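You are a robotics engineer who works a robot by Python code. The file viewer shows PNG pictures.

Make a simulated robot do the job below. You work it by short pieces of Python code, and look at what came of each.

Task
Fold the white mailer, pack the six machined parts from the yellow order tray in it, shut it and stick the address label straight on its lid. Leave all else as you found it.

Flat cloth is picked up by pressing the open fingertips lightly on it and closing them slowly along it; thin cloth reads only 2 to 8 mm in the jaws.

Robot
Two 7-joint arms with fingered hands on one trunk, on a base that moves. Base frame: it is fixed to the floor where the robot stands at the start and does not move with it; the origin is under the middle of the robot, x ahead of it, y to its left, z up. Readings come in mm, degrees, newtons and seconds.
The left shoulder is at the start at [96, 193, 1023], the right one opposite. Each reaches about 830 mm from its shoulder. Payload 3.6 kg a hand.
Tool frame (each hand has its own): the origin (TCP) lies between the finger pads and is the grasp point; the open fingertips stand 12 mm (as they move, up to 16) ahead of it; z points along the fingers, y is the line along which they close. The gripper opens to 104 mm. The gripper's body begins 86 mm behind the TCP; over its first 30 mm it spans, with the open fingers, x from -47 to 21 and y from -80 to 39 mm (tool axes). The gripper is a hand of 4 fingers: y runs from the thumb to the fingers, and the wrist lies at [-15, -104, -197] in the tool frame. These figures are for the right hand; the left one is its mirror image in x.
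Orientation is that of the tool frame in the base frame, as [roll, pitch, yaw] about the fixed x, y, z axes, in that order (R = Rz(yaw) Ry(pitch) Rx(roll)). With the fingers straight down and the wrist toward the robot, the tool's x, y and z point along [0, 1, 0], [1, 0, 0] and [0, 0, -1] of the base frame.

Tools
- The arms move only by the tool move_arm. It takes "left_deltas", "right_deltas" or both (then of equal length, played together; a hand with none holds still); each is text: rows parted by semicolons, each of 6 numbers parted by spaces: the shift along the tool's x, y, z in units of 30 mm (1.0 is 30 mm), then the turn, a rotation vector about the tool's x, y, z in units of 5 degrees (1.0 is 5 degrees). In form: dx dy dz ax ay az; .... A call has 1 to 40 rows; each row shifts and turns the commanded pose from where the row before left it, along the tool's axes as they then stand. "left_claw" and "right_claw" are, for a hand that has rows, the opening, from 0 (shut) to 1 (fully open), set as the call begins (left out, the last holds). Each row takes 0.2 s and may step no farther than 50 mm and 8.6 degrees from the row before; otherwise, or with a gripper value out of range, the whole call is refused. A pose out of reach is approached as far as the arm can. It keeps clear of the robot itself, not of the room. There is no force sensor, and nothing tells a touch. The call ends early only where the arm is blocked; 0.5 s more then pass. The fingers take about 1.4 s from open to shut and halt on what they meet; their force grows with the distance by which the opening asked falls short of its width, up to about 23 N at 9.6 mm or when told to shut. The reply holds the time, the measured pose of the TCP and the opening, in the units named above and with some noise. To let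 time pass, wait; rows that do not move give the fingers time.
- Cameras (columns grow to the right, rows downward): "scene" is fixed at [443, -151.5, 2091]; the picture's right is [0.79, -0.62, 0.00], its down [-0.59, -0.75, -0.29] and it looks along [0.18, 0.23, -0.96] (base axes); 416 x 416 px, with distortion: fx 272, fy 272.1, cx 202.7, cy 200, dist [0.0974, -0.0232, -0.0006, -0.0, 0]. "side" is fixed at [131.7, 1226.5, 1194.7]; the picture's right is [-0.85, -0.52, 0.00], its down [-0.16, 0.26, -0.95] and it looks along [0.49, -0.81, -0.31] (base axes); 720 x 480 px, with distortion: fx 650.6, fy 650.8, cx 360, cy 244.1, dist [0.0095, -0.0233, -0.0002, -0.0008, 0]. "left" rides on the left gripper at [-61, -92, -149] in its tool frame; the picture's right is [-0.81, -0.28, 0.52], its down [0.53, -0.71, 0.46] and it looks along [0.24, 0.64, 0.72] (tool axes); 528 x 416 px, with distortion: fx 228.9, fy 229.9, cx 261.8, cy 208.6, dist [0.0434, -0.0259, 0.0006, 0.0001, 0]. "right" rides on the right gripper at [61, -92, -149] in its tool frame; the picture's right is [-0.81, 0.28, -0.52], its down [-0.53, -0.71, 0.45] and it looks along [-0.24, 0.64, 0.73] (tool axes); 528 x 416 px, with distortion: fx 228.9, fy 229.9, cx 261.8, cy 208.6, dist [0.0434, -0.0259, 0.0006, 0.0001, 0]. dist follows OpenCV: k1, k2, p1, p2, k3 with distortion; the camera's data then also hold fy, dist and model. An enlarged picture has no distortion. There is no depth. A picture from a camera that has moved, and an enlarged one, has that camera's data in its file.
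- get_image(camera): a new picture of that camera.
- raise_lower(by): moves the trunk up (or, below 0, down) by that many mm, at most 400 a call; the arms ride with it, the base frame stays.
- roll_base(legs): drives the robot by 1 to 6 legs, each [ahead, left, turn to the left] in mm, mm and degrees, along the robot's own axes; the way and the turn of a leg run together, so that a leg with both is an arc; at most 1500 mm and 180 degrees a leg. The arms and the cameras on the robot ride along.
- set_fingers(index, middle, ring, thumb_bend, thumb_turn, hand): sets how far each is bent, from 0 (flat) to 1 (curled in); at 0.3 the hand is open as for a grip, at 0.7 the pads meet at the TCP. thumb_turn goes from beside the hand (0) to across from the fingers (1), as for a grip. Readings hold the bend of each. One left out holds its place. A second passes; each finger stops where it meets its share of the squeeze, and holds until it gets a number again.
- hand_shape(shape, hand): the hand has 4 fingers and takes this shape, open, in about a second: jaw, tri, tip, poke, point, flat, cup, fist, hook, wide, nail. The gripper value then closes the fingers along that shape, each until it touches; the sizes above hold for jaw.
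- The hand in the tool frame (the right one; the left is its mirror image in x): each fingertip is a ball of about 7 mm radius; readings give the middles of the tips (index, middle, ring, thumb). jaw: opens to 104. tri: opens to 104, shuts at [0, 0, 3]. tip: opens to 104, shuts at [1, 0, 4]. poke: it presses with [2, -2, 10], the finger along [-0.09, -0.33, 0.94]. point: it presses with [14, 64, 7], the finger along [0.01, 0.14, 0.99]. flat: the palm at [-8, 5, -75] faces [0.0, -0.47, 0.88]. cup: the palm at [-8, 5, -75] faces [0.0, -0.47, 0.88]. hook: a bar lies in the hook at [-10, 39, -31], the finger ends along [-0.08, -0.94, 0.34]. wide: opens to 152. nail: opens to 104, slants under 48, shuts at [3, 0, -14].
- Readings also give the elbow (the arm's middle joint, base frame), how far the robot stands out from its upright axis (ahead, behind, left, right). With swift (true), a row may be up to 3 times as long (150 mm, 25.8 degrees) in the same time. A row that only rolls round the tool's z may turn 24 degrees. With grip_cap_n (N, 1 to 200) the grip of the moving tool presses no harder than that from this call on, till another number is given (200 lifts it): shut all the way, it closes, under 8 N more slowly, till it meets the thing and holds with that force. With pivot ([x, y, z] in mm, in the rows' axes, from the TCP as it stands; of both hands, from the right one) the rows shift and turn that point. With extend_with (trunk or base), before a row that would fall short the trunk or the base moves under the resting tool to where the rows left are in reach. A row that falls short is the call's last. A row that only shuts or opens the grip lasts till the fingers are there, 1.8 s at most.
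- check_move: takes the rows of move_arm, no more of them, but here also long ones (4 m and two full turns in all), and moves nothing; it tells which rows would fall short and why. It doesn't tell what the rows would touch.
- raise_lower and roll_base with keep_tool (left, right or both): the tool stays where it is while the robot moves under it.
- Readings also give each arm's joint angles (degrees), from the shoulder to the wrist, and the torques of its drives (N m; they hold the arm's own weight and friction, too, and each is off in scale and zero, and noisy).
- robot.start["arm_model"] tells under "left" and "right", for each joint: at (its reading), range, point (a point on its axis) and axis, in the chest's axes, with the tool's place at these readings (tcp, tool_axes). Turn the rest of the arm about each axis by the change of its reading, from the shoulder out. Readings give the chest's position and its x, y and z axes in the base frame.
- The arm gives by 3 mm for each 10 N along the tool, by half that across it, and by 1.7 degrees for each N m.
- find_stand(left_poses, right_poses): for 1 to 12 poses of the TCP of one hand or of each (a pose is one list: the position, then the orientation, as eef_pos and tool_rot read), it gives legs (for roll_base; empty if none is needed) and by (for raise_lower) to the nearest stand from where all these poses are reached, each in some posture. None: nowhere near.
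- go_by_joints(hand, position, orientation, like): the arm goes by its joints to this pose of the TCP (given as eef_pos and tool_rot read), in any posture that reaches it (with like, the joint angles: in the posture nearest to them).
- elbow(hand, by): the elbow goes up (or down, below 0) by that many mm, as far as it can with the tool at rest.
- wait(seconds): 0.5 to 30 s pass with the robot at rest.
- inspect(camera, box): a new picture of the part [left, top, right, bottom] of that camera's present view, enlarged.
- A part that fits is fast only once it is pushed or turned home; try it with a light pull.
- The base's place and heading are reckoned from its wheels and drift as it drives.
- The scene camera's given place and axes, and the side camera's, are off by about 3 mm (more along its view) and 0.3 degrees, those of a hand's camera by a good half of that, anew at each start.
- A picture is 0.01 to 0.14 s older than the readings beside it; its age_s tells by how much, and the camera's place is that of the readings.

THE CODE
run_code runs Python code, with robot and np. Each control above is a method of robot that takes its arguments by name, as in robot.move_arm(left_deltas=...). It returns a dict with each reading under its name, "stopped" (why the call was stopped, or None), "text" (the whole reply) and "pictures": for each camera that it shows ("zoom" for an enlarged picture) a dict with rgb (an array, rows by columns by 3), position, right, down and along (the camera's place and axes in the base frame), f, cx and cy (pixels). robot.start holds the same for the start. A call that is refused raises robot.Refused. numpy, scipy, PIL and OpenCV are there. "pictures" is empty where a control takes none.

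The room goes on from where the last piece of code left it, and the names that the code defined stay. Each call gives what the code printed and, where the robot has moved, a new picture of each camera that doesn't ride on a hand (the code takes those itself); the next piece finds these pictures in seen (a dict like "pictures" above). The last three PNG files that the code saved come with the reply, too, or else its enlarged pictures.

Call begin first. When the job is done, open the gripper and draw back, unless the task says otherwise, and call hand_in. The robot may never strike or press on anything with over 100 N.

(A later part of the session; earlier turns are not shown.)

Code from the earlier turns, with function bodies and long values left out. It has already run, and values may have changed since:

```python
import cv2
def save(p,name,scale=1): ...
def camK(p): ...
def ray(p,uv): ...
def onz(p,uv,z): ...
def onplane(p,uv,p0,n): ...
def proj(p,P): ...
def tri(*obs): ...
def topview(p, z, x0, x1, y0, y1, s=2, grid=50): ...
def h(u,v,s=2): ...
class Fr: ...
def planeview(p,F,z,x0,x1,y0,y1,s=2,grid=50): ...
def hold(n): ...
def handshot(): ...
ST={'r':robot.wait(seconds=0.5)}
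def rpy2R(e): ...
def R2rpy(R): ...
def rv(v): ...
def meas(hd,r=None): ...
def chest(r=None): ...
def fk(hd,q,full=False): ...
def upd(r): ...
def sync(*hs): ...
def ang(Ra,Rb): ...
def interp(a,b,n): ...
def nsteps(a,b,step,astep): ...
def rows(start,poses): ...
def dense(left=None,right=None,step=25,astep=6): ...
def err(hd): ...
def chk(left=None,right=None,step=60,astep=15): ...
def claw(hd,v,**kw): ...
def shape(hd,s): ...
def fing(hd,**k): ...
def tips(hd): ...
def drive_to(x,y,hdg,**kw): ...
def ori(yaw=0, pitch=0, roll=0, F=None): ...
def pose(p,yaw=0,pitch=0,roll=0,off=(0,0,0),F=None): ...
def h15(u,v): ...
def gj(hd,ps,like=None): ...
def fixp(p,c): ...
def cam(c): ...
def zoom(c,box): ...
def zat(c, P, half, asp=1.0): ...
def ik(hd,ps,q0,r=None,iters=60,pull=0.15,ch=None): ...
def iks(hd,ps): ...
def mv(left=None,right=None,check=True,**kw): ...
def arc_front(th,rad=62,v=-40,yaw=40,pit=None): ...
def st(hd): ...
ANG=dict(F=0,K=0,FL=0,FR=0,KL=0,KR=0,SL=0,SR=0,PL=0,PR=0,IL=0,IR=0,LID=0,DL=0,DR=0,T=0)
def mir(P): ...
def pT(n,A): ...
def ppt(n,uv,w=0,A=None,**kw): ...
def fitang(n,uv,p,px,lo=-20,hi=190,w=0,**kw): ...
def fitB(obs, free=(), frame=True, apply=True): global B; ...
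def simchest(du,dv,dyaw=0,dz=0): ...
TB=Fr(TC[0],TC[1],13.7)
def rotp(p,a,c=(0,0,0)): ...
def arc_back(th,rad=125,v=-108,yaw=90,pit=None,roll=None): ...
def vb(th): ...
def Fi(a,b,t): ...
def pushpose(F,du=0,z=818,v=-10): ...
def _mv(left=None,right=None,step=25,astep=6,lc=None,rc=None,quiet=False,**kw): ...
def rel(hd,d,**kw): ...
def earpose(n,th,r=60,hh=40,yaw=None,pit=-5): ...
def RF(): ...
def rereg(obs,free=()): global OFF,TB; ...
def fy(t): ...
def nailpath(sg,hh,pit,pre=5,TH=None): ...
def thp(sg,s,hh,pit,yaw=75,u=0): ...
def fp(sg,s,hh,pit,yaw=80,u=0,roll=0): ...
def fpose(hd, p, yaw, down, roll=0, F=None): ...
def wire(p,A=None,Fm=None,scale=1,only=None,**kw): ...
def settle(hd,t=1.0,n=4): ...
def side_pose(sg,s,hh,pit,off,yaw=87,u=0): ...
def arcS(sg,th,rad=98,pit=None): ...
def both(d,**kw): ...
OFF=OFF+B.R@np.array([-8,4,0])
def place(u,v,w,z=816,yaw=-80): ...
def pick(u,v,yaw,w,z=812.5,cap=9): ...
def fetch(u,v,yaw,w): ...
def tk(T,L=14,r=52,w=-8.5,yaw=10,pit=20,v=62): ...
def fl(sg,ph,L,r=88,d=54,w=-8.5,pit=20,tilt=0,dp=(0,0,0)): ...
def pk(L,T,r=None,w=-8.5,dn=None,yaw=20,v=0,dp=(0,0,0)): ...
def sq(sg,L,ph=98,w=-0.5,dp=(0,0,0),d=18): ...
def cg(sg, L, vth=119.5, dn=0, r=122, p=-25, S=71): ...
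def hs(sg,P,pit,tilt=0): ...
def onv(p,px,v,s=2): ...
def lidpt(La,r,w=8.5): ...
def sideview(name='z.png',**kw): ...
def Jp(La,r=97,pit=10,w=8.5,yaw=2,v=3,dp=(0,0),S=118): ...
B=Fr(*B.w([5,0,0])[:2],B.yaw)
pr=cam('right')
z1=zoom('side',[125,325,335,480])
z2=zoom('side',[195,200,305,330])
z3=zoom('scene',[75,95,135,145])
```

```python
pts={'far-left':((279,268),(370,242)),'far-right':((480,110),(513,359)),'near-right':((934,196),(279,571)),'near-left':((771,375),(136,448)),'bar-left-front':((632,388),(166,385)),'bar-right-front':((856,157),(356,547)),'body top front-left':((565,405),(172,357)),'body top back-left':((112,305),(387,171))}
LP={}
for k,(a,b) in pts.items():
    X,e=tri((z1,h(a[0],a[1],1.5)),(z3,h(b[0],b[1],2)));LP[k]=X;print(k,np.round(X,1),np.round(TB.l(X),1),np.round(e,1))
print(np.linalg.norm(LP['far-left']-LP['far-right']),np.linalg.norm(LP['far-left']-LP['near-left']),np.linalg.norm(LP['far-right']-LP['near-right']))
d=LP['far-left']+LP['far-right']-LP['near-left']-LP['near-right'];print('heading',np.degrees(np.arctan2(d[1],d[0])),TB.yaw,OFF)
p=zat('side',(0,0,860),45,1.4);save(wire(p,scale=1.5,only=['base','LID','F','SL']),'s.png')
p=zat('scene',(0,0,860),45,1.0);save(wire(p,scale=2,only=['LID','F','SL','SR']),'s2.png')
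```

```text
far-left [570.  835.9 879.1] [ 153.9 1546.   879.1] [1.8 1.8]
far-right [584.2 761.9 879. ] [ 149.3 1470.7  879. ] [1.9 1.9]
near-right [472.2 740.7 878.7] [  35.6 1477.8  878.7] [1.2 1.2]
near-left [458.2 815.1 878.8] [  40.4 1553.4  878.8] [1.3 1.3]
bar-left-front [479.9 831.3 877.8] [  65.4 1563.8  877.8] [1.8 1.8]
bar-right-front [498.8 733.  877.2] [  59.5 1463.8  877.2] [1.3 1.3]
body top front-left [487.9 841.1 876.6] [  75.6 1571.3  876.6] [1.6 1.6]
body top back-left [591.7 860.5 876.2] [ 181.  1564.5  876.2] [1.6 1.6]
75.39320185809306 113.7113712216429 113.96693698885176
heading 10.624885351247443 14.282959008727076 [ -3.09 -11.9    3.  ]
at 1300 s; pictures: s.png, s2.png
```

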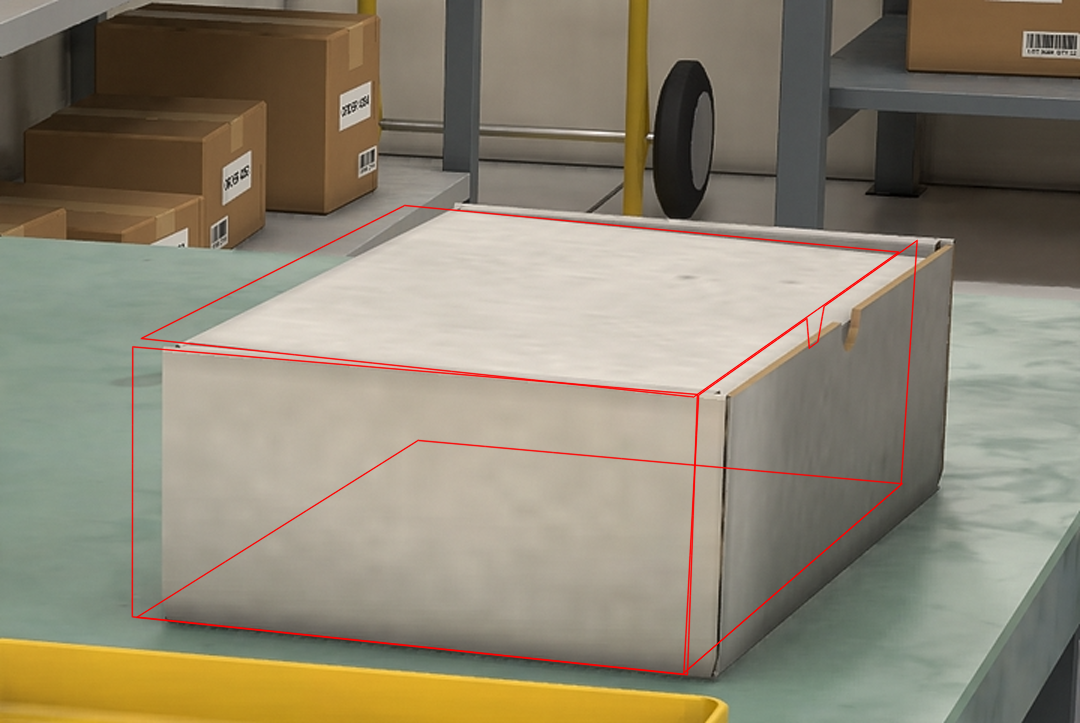

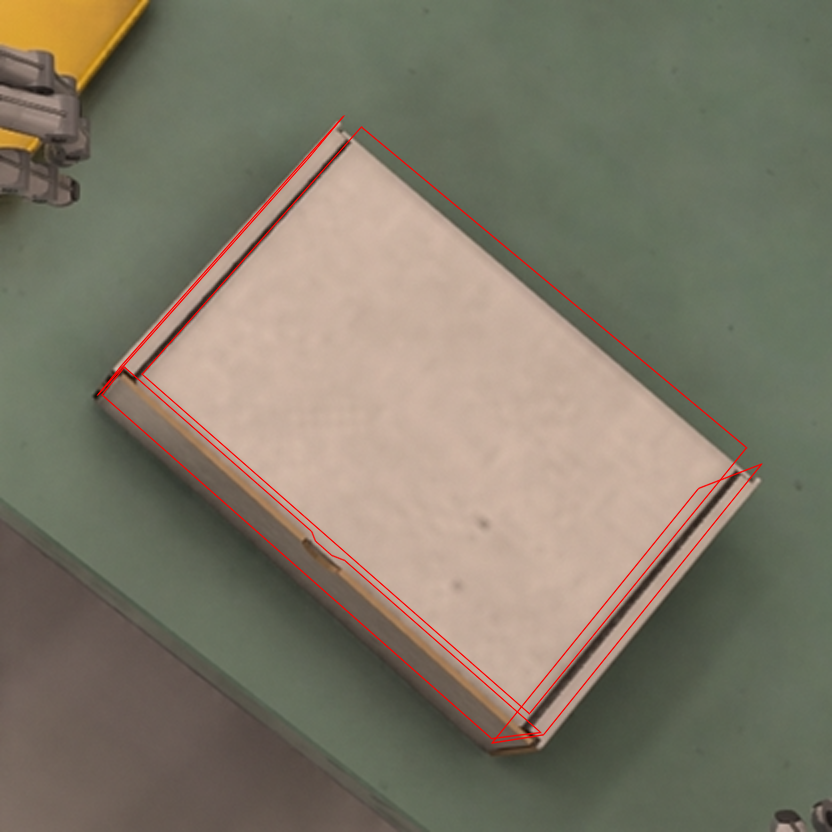

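```python
print(TB.l([131.7,1226.5,0]),TB.l(np.r_[ST['r']['robot x, y, heading'][:2],0]))
nc=(LP['near-left']+LP['near-right'])/2
LF=Fr(nc[0],nc[1],10.6)
x0,y0,h0=ST['r']['robot x, y, heading'];t0=TB.l([x0,y0,0])
x,y,_=TB.w([-570,t0[1],0]);drive_to(x,y,h0)
x,y,_=LF.w([-600,-170,0]);drive_to(x,y,h0)
print(LF.l(meas('left')[0]),LF.l(meas('right')[0]),TB.l(np.r_[ST['r']['robot x, y, heading'][:2],0]))
for pit in (85,70):
    print(pit);iks('left',pose([12,-4,878],0,pit,F=LF))
pl=cam('left');save(pl,'l.png',2);pr=cam('right');save(pr,'r.png',2)
```

```text
[-174.53 2032.64    0.  ] [-359.64  534.18    0.  ]
[120.1, -320.8, 14.0]
[-98.9, 504.0, 14.7]
[-211.69   44.09 1080.2 ] [-215.01 -417.78 1080.9 ] [-576.26 1389.36    0.  ]
85
70
   [ 38   0 -17  31  17  51  -7] margin 23 elbow [-650. 1061. 1029.]
   [ 50  10 -80  31 -94 -64 160] margin 12 elbow [-621. 1099. 1053.]
at 1315 s; pictures: scene, side, l.png, r.png
```

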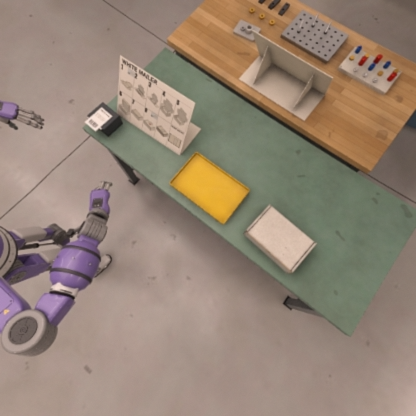

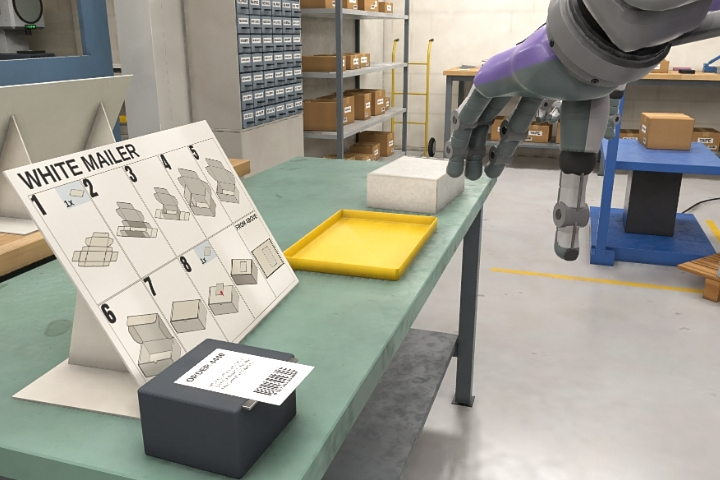

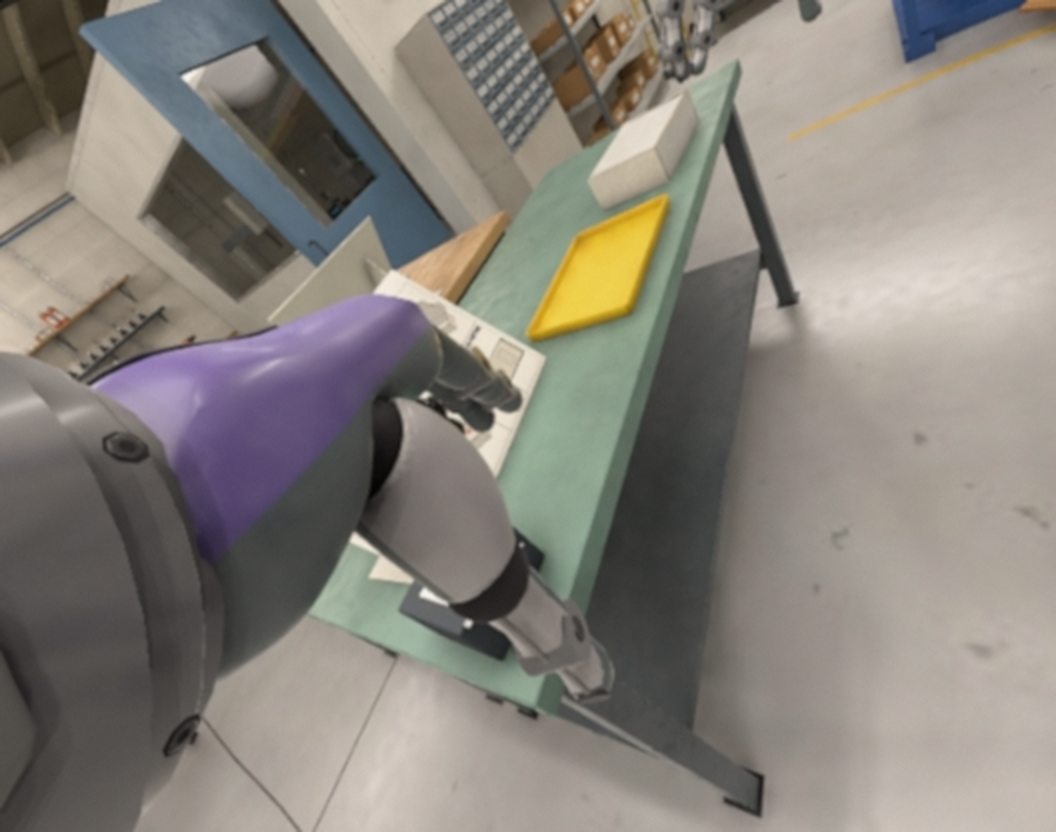

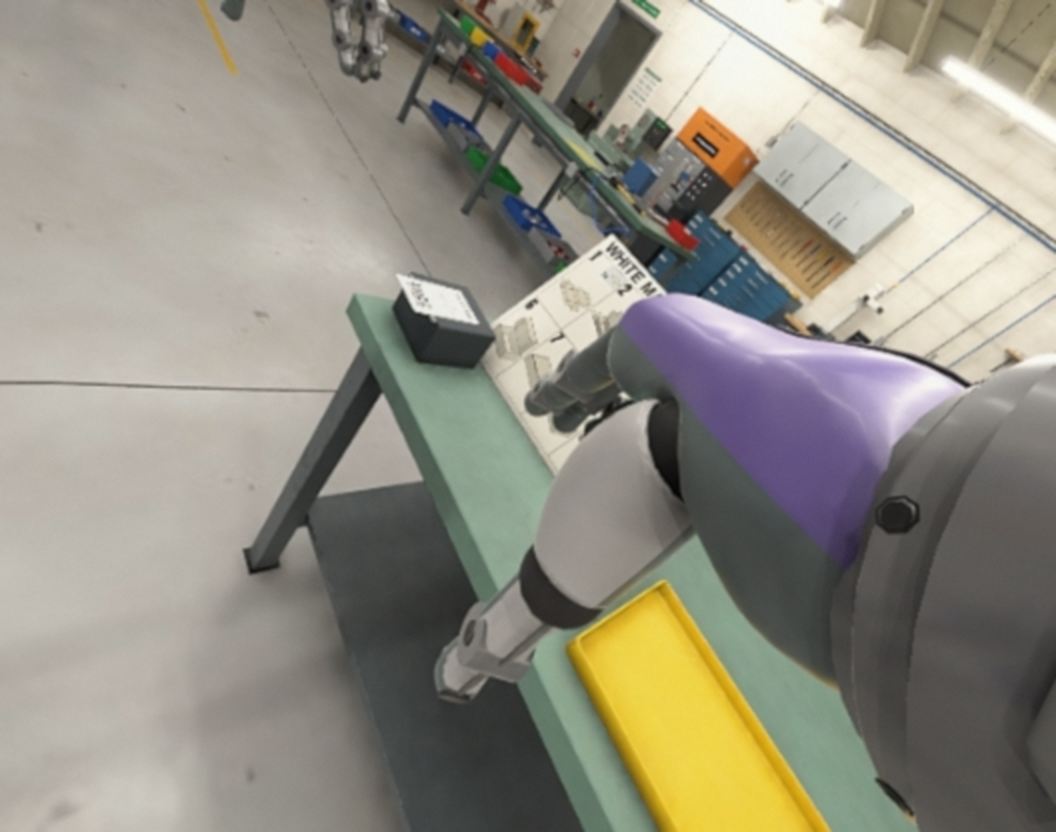

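```python
upd(robot.raise_lower(by=-110));sync()
print(LF.l(ST['r']['chest position']),LF.l(meas('left')[0]),LF.l(meas('right')[0]))
for pit in (85,70):
    print(pit);iks('left',pose([12,-4,878],0,pit,F=LF))
Lv=pose([-60,70,960],-5,35,F=LF);Rv=pose([-10,-200,950],60,20,F=LF)
print(chk(left=[Lv],right=[Rv]))
mv(left=Lv,right=Rv)
def labwire(p,Fm,z,s=2,box=((0,-37.7),(0,37.7),(114,37.7),(114,-37.7))):
    im=np.ascontiguousarray(cv2.resize(p['rgb'],None,fx=s,fy=s,interpolation=cv2.INTER_CUBIC))
    P=np.array([[a,b,z] for a,b in box],float);P=np.concatenate([np.linspace(P[i],P[(i+1)%4],8) for i in range(4)])
    uv=(proj(p,Fm.w(P))+.5)*s-.5
    cv2.polylines(im,[(uv*16).astype(np.int32)],True,(255,0,0),1,cv2.LINE_AA,4);return im
def zw(c,Pw,half,asp=1.25):
    return zat(c,B.l(Pw),half,asp)
zl=zw('left',LF.w([50,0,878]),60);zr=zw('right',LF.w([50,0,878]),55)
save(labwire(zl,LF,878),'l.png');save(labwire(zr,LF,878),'r.png')
```

```text
[-553.6  -159.08 1182.7 ] [-210.59   43.48  970.  ] [-214.48 -417.68  969.3 ]
85
   [ 40  11 -27  71  36  47 -24] margin 34 elbow [-677. 1113.  878.]
   [ 60  27 -71  71 -99 -69 140] margin 32 elbow [-616. 1191.  932.]
70
   [ 51  30 -54  88 -87 -48 121] margin 51 elbow [-654. 1206.  920.]
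   [ 32   0  -9  88  18  15 -18] margin 23 elbow [-714. 1060.  864.]
every row is in reach
left fingertips at the last pose, as now bent (base frame): [[443.0, 834.0, 990.0], [443.0, 851.0, 990.0], [440.0, 867.0, 992.0], [345.0, 831.0, 924.0]]
right fingertips at the last pose, as now bent (base frame): [[502.0, 634.0, 967.0], [519.0, 630.0, 967.0], [534.0, 624.0, 971.0], [472.0, 529.0, 928.0]]
left at [-277.12 1106.19  959.5 ] err [ 0.62 -1.59 -0.5 ] 0.2 w 103.6 q [ 40  38 -15 127  14 -56  31]
right at [-222.24  840.9   949.5 ] err [-1.92  1.64 -0.5 ] 0.6 w 97.6 q [ 82  43 -52  95  82 -49 -20]
at 1326 s; pictures: scene, side, l.png, r.png
```

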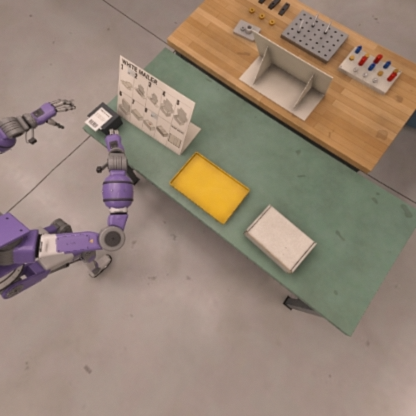

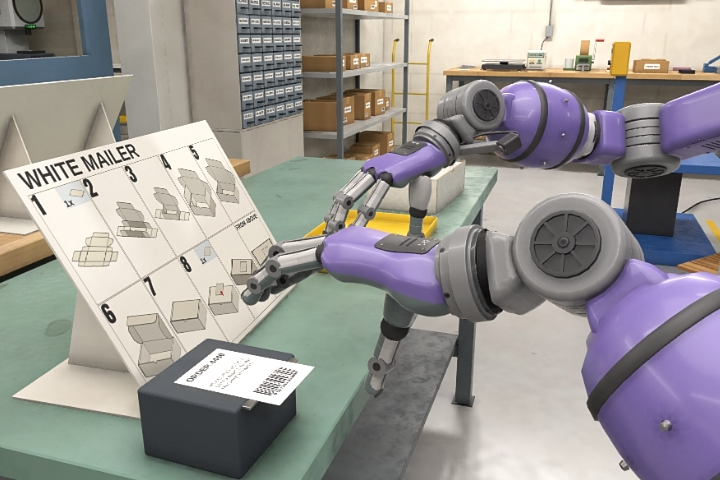

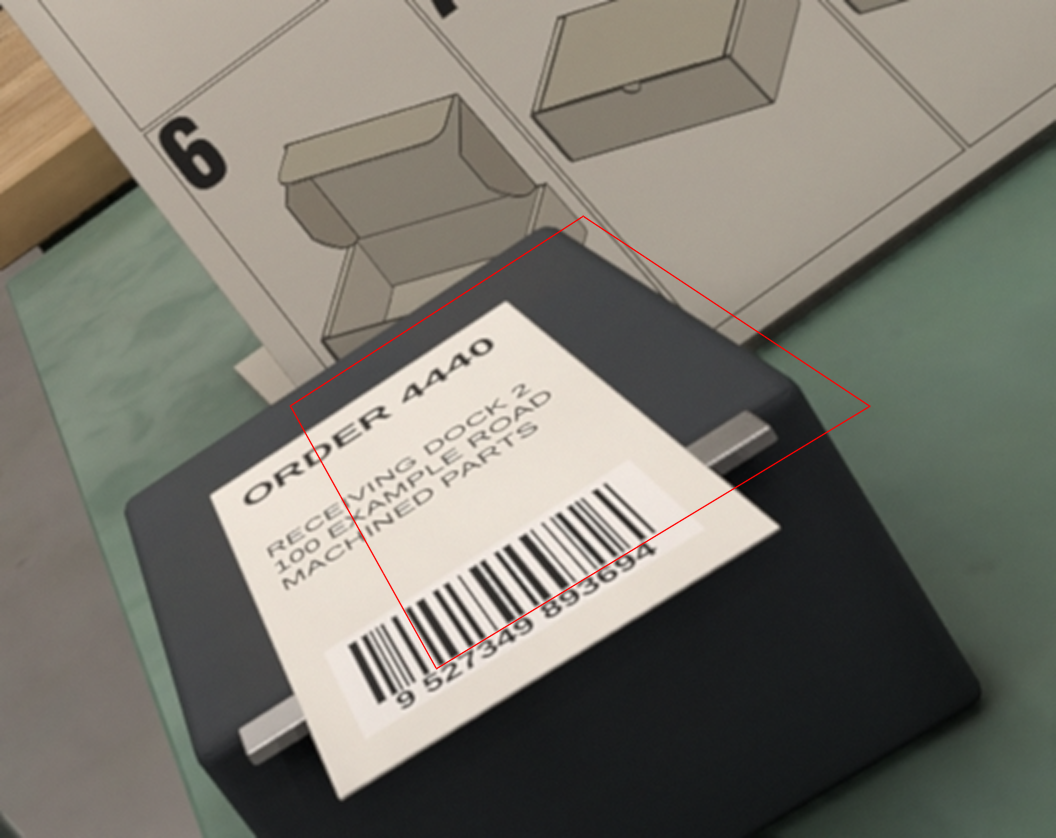

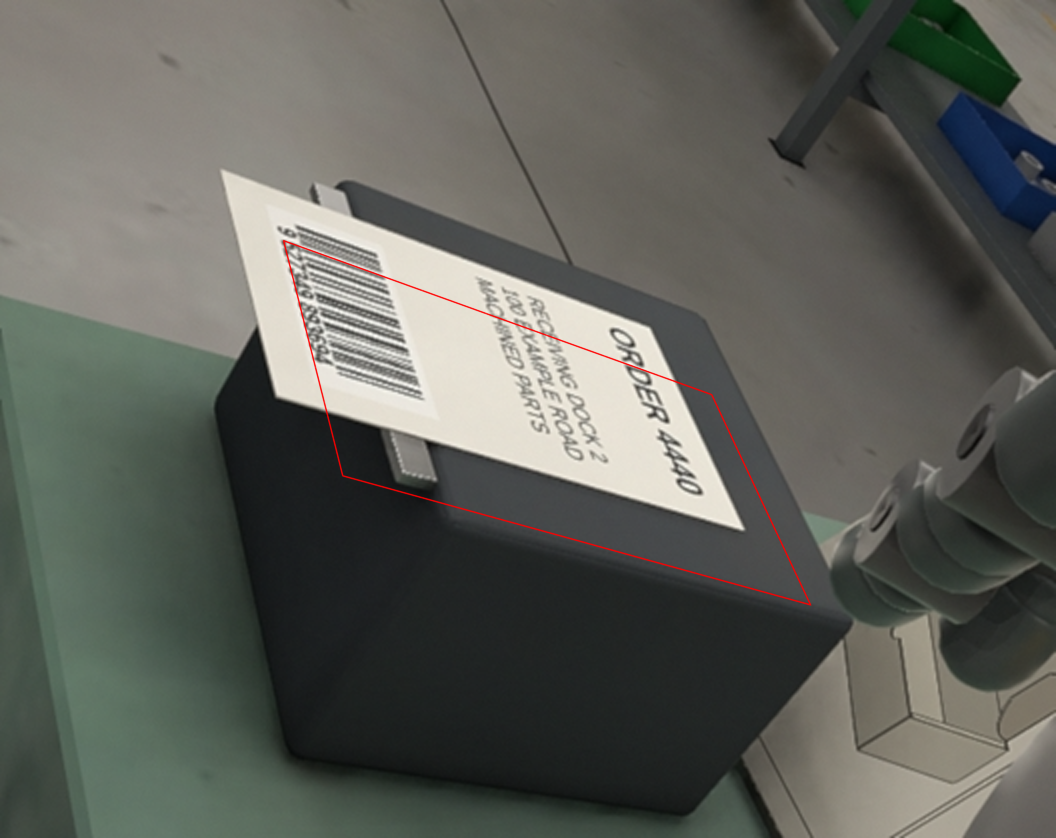

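```python
pts={'far-left':((210,496),(651,327)),'far-right':((506,301),(745,530)),'near-right':((780,526),(277,397)),'near-left':((341,799),(220,170)),'bar-right-front':((774,430),(399,479)),'bar-left-front':((251,757),(311,184))}
Q={}
for k,(a,b) in pts.items():
    X,e=tri((zl,h(a[0],a[1],2)),(zr,h(b[0],b[1],2)));Q[k]=X;print(k,np.round(LF.l(X),1),np.round(e,1))
nc2=(Q['near-left']+Q['near-right'])/2;d=Q['far-left']+Q['far-right']-Q['near-left']-Q['near-right'];d2=Q['far-left']-Q['far-right']+Q['near-left']-Q['near-right']
print(np.degrees(np.arctan2(d[1],d[0])),np.degrees(np.arctan2(d2[1],d2[0]))-90,np.linalg.norm(d)/2,np.linalg.norm(d2)/2)
LFw=LF
LF=Fr(nc2[0],nc2[1],np.degrees(np.arctan2(d[1],d[0])))
ZL=np.mean([Q[k][2] for k in ('far-left','far-right','near-right','near-left')]);print(ZL,[np.round(LF.l(Q[k]),1) for k in Q])
save(labwire(zl,LF,ZL),'l.png');save(labwire(zr,LF,ZL),'r.png')
```

```text
far-left [105.   63.5 875.2] [0.9 0.9]
far-right [106.2 -13.3 875.2] [0.6 0.6]
near-right [ -8.7 -15.9 875.1] [0.6 0.6]
near-left [-10.5  60.7 875.3] [0.9 0.9]
bar-right-front [ 15.9 -27.5 873. ] [0.4 0.4]
bar-left-front [ 13.3  72.8 873.8] [0.8 0.8]
11.946767102687124 11.738871212396134 115.184272669632 76.65818751591898
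875.211383011043 [array([115.5,  38.4, 875.2]), array([114.9, -38.4, 875.2]), array([  0. , -38.3, 875.1]), array([ -0. ,  38.3, 875.3]), array([ 24.3, -50.4, 873. ]), array([ 24.1,  49.9, 873.8])]
at 1326 s; pictures: l.png, r.png
```

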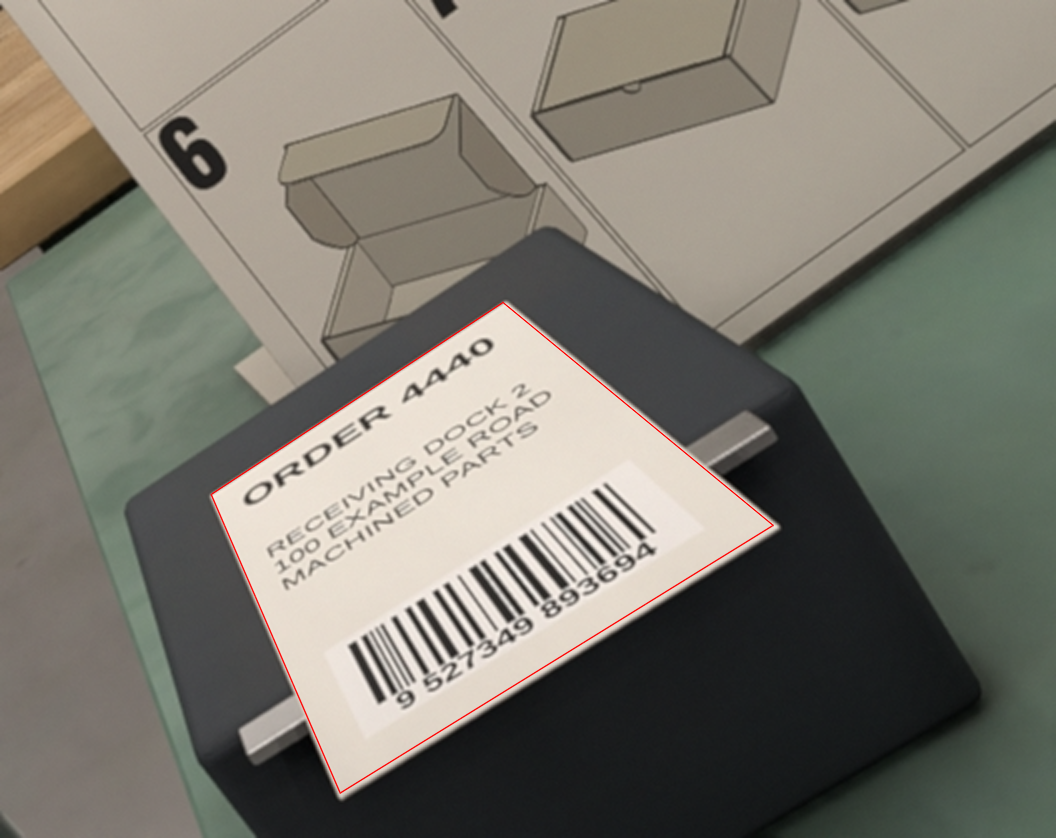

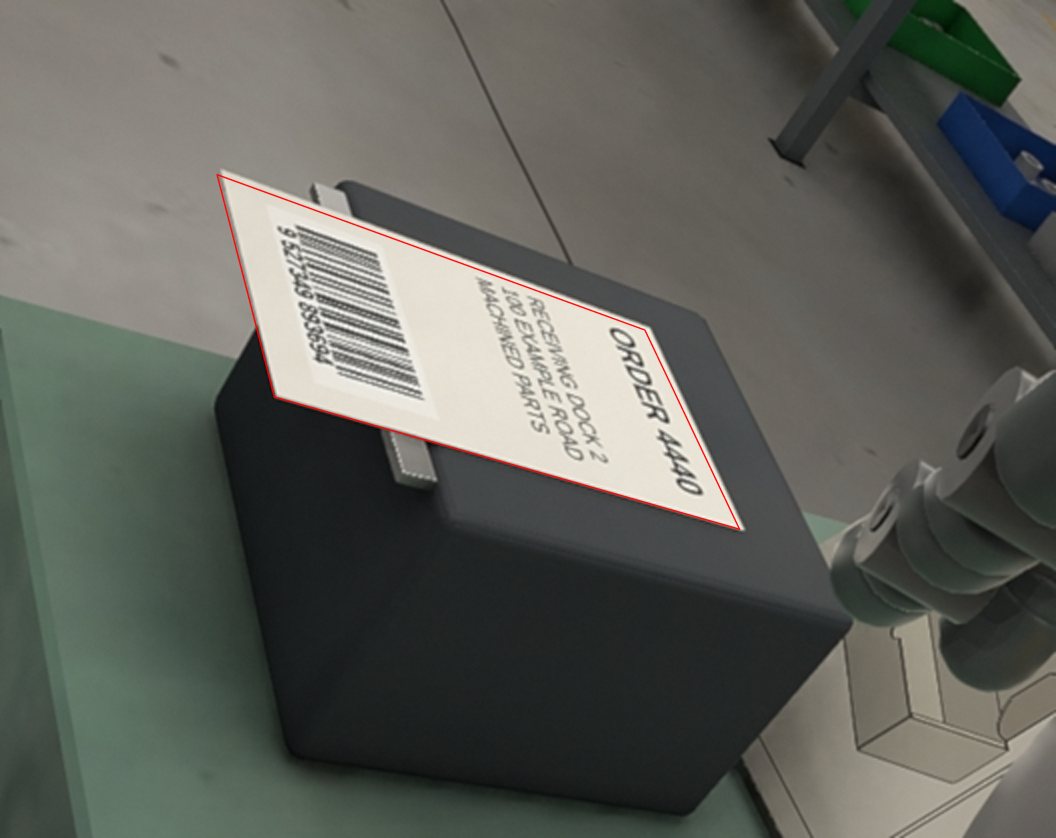

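```python
claw('left',0.25)
def lp(x,pit=85,z=0,y=-3): return pose([x,y,ZL-0.3+z],0,pit,off=(0,0,3.5),F=LF)
print(chk(left=[lp(-70,65,30),lp(-45),lp(13),lp(13,80,40),lp(-80,70,80)]))
mv(left=[lp(-70,65,30),lp(-45)])
settle('left')
mv(left=[lp(-8)],step=8)
print(np.round(LF.l(tips('left')),1),LF.l(ST['r']['left_elbow']))
zr=zw('right',LF.w([0,0,870]),50);save(labwire(zr,LF,ZL),'r.png')
pl=cam('left');save(labwire(pl,LF,ZL),'l.png')
```

```text
left width 26.1 [0.6, 0.6, 0.6, 0.6, 1.0]
every row is in reach
left fingertips at the last pose, as now bent (base frame): [[383.0, 774.0, 973.0], [379.0, 791.0, 973.0], [372.0, 806.0, 974.0], [367.0, 777.0, 935.0]]
left at [-274.7  1056.39  874.1 ] err [-0.42  0.29 -1.12] 0.3 w 26.4 q [  34   25  -40   85 -123  -56  142]
left [0.6, 0.6, 0.6, 0.59, 1.0] [[-6.0, 20.1, 3.6], [11.6, 20.2, 3.8], [26.2, 21.0, 0.3], [0.9, -21.1, 2.8]]
left at [-235.47 1059.17  874.  ] err [ 1.85  1.19 -1.22] 0.4 w 26.4 q [  40   23  -41   78 -123  -55  145]
[[ -4.1  -8.  893.7]
 [ -4.    9.6 893.8]
 [ -7.4  24.2 895. ]
 [ -8.7  -0.9 852.7]] [-463.04  134.62  889.5 ]
at 1342 s; pictures: scene, side, r.png, l.png
```

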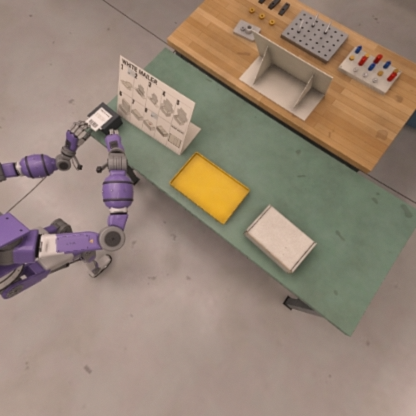

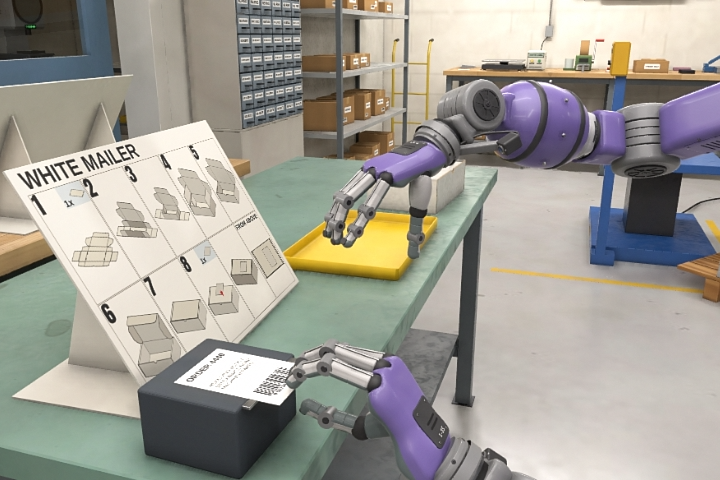

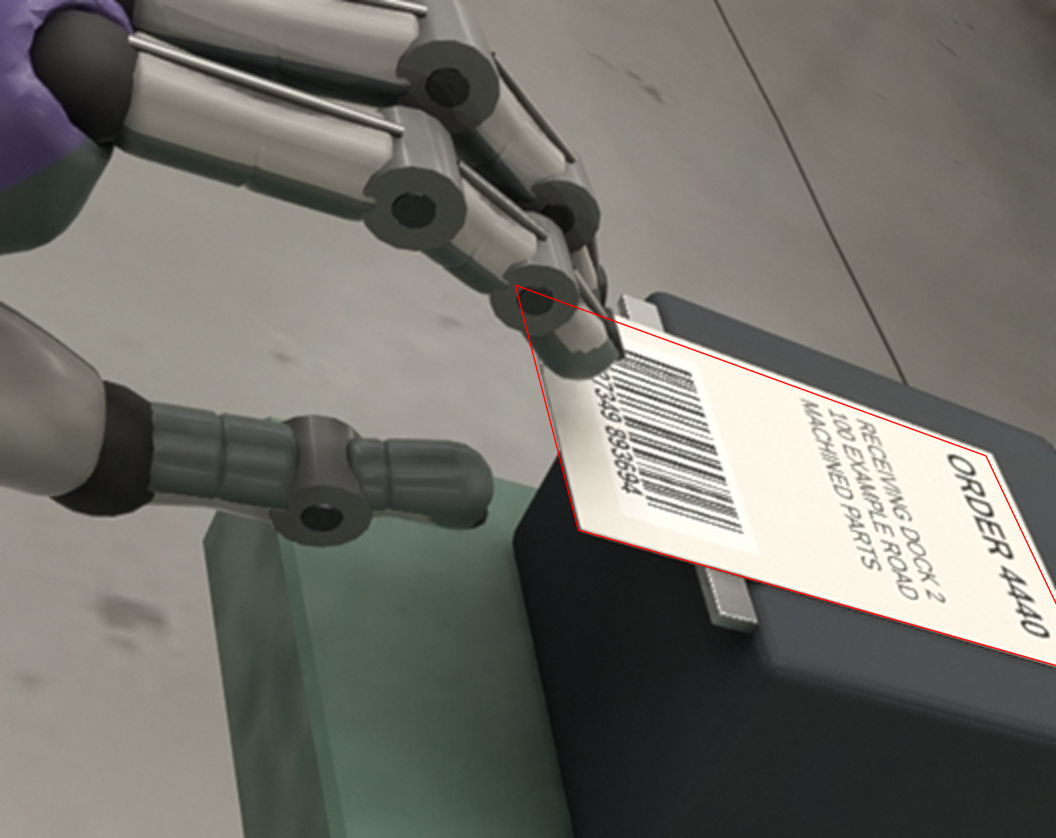

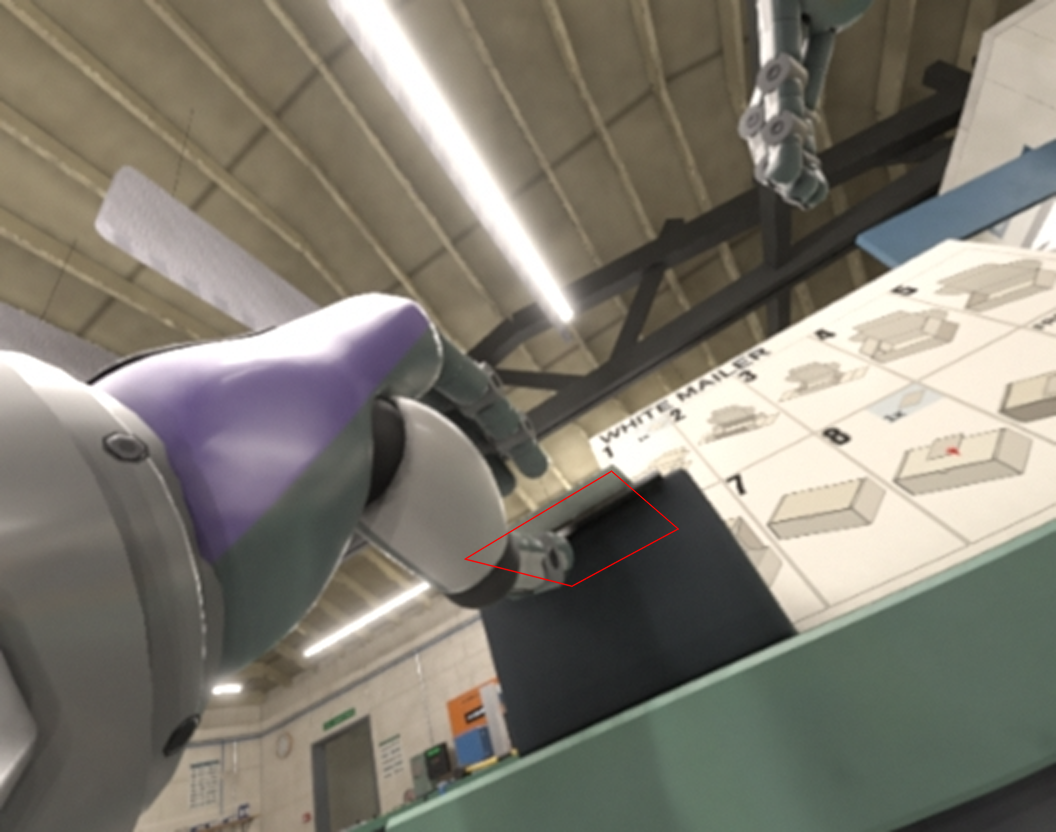

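```python
mv(left=[lp(11.5,z=1.5)],step=4)
print(np.round(LF.l(tips('left')),1))
claw('left',0.0)
upd(robot.wait(seconds=0.7));print(np.round(LF.l(tips('left')),1),ST['r']['left_fingertips'])
zr=zw('right',LF.w([30,0,870]),55);save(labwire(zr,LF,ZL),'r.png')
p=zoom('side',[160,310,370,450]);save(p,'s.png',1.4)
```

```text
left at [-217.27 1059.02  875.7 ] err [ 0.57  0.04 -1.02] 0.3 w 26.4 q [  44   22  -42   74 -123  -55  146]
[[ 14.   -9.  895.4]
 [ 14.2   8.6 895.5]
 [ 10.7  23.1 896.7]
 [  9.5  -2.  854.4]]
left width 0.2 [0.7, 0.71, 0.71, 0.7, 1.0]
[[ 14.   -9.5 878.1]
 [ 10.2   8.2 881. ]
 [  9.5  26.6 879.6]
 [ 10.4  -2.8 869.7]] [[-7.6, 2.9, 5.0], [10.1, 5.3, 1.1], [28.5, 3.8, 0.6], [-1.0, -5.8, 2.2]]
at 1352 s; pictures: scene, side, r.png, s.png
```

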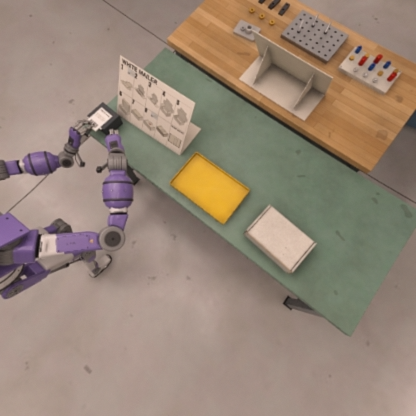

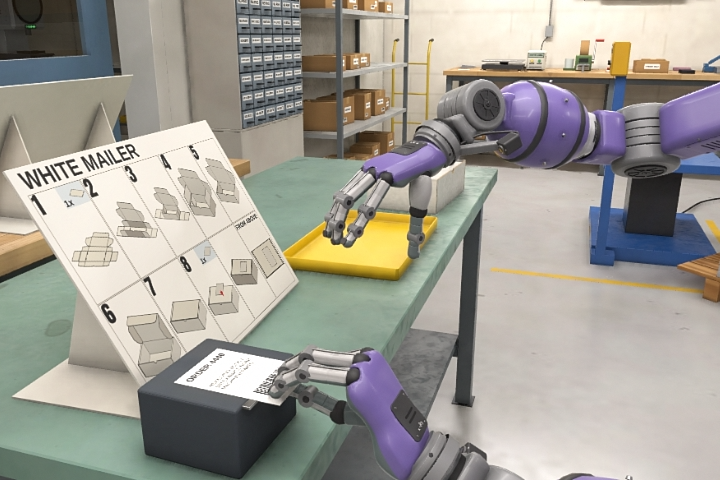

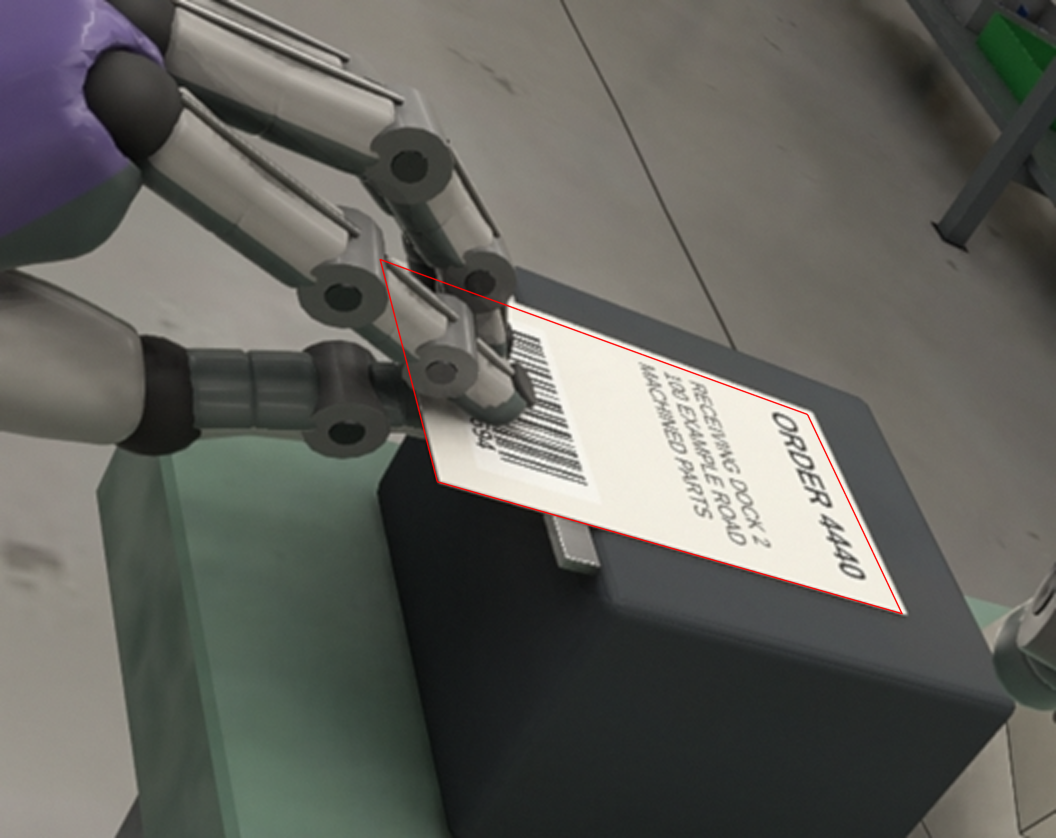

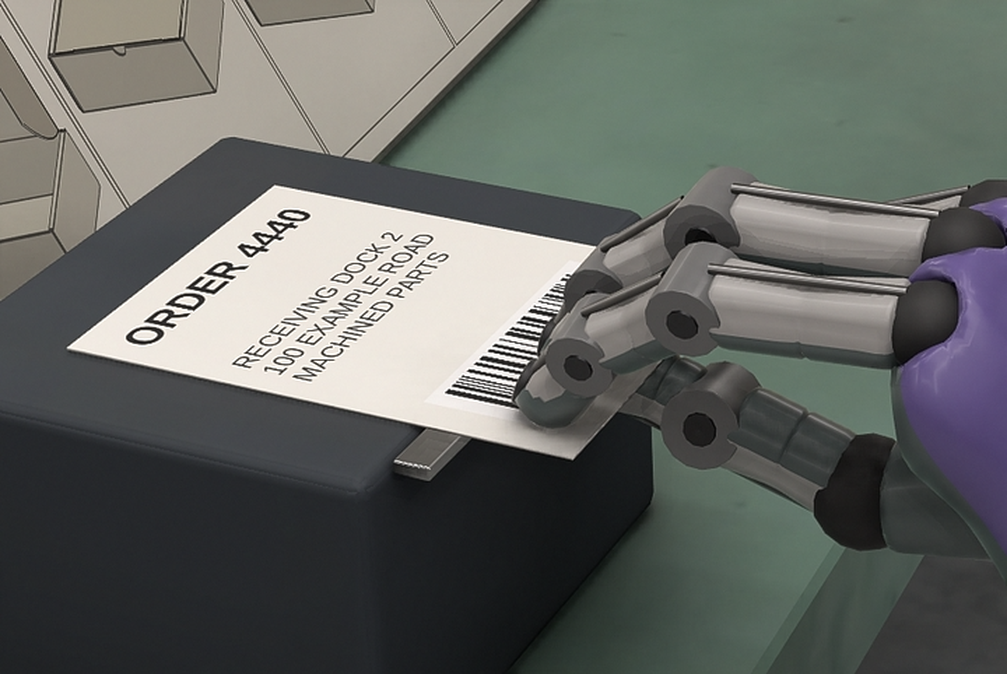

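```python
mv(left=[lp(8,z=5),lp(4,z=12)],step=1.5)
print(np.round(LF.l(tips('left')),1),ST['r']['left_fingertips']);st('left')
zr=zw('right',LF.w([30,0,870]),55);save(labwire(zr,LF,ZL),'r.png')
p=zoom('side',[160,310,370,450]);save(p,'s.png',1.4)
```

```text
left at [-225.9  1058.87  886.4 ] err [-0.57  0.27 -0.82] 0.5 w 0.2 q [  42   23  -41   79 -122  -53  144]
[[  4.8  -8.9 889.7]
 [  3.6   8.4 890. ]
 [ -2.4  24.3 887.9]
 [  1.5  -3.1 879. ]] [[-6.2, 3.8, 4.5], [11.1, 3.9, 3.3], [27.0, 1.2, -2.4], [-0.4, -7.2, 2.2]]
left tips [[-221, 1053, 890], [-223, 1070, 890], [-230, 1086, 888], [-224, 1059, 879]] bend [0.7, 0.71, 0.72, 0.7, 1.0] tq [5.52, -0.22, -0.65, -0.08] err [-0.57  0.27 -0.82]
at 1359 s; pictures: scene, side, r.png, s.png
```

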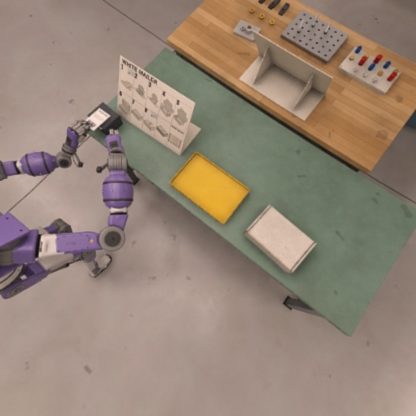

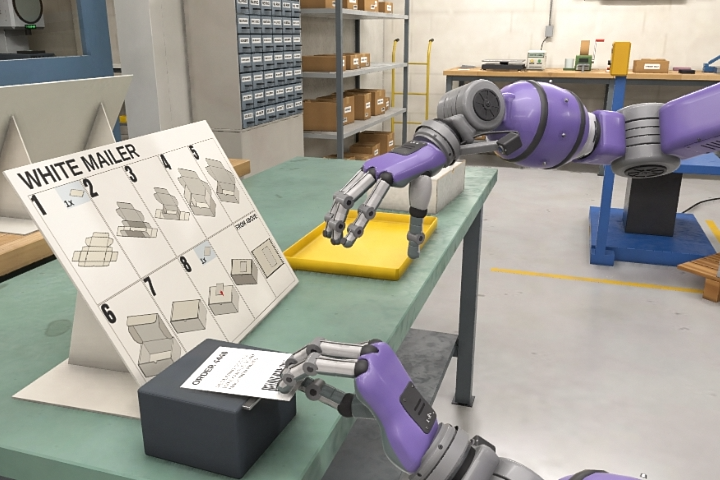

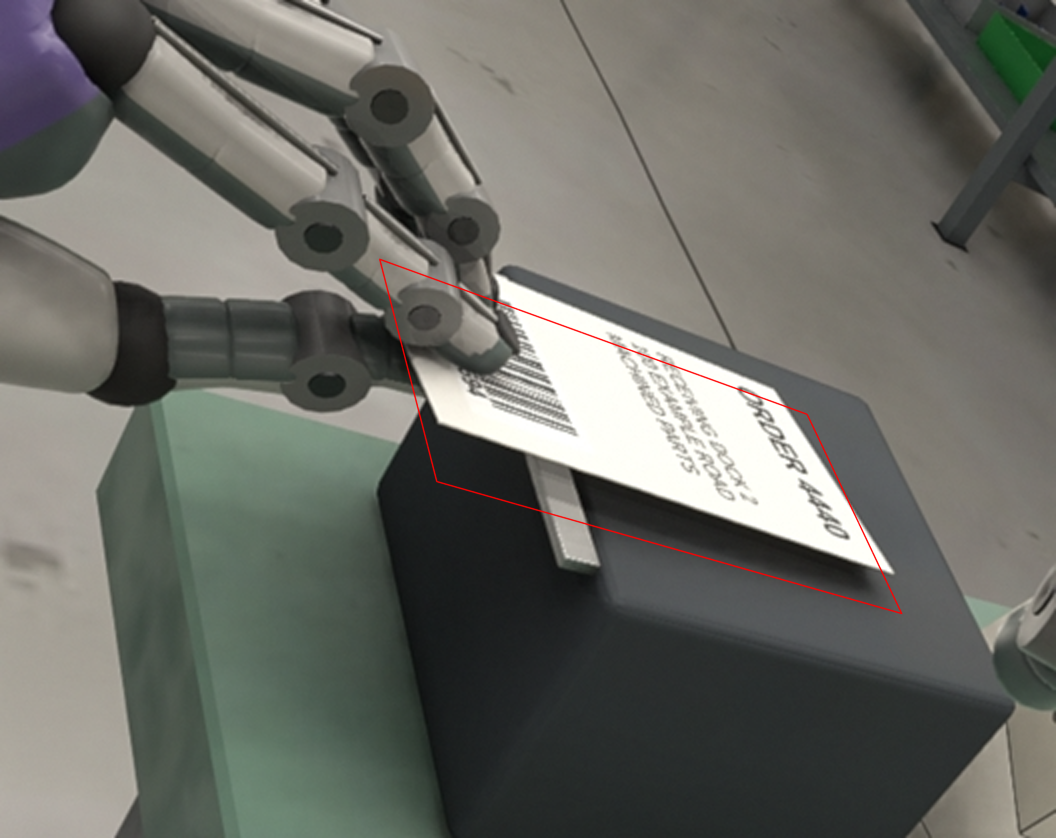

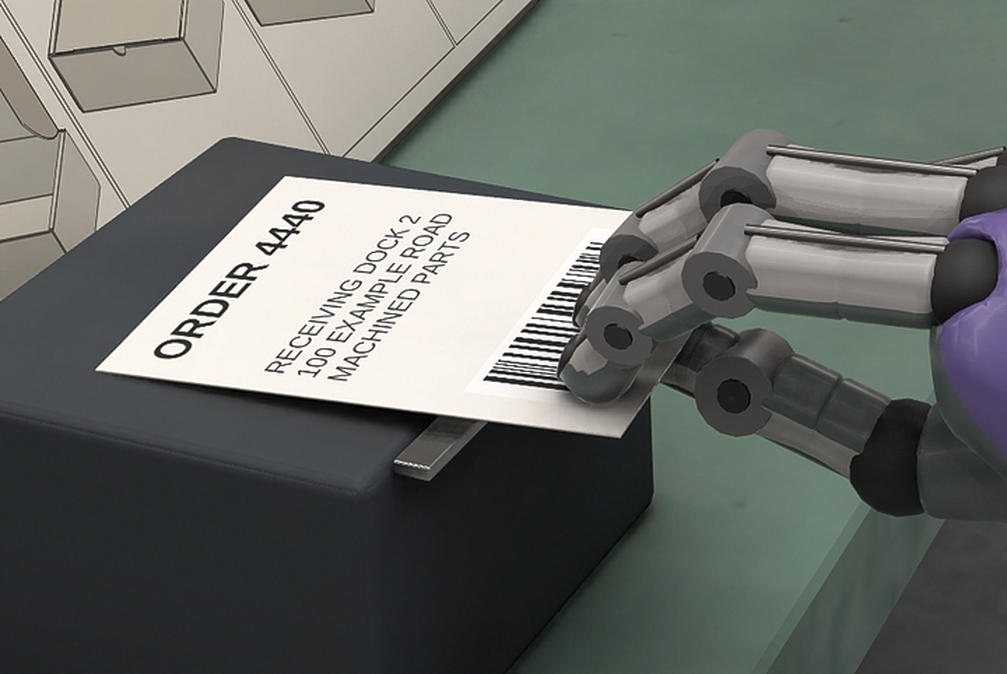

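```python
mv(left=[lp(4,z=30),lp(0,z=60)],step=4)
upd(robot.wait(seconds=1));print(ST['r']['left_fingertips'])
zr=zw('right',LF.w([45,0,915]),60);save(zr,'r.png',2)
p=zoom('side',[160,260,370,400]);save(p,'s.png',1.4)
pl=cam('left');save(pl,'l.png',2)
```

```text
left at [-228.82 1057.71  933.8 ] err [ 0.51 -0.68 -1.42] 0.4 w 0.2 q [  39   24  -36   90 -117  -45  136]
[[-6.2, 3.8, 4.5], [10.5, 4.8, 3.2], [27.4, 4.4, -1.6], [-0.3, -6.3, 2.8]]
at 1370 s; pictures: scene, side, r.png, s.png, l.png
```

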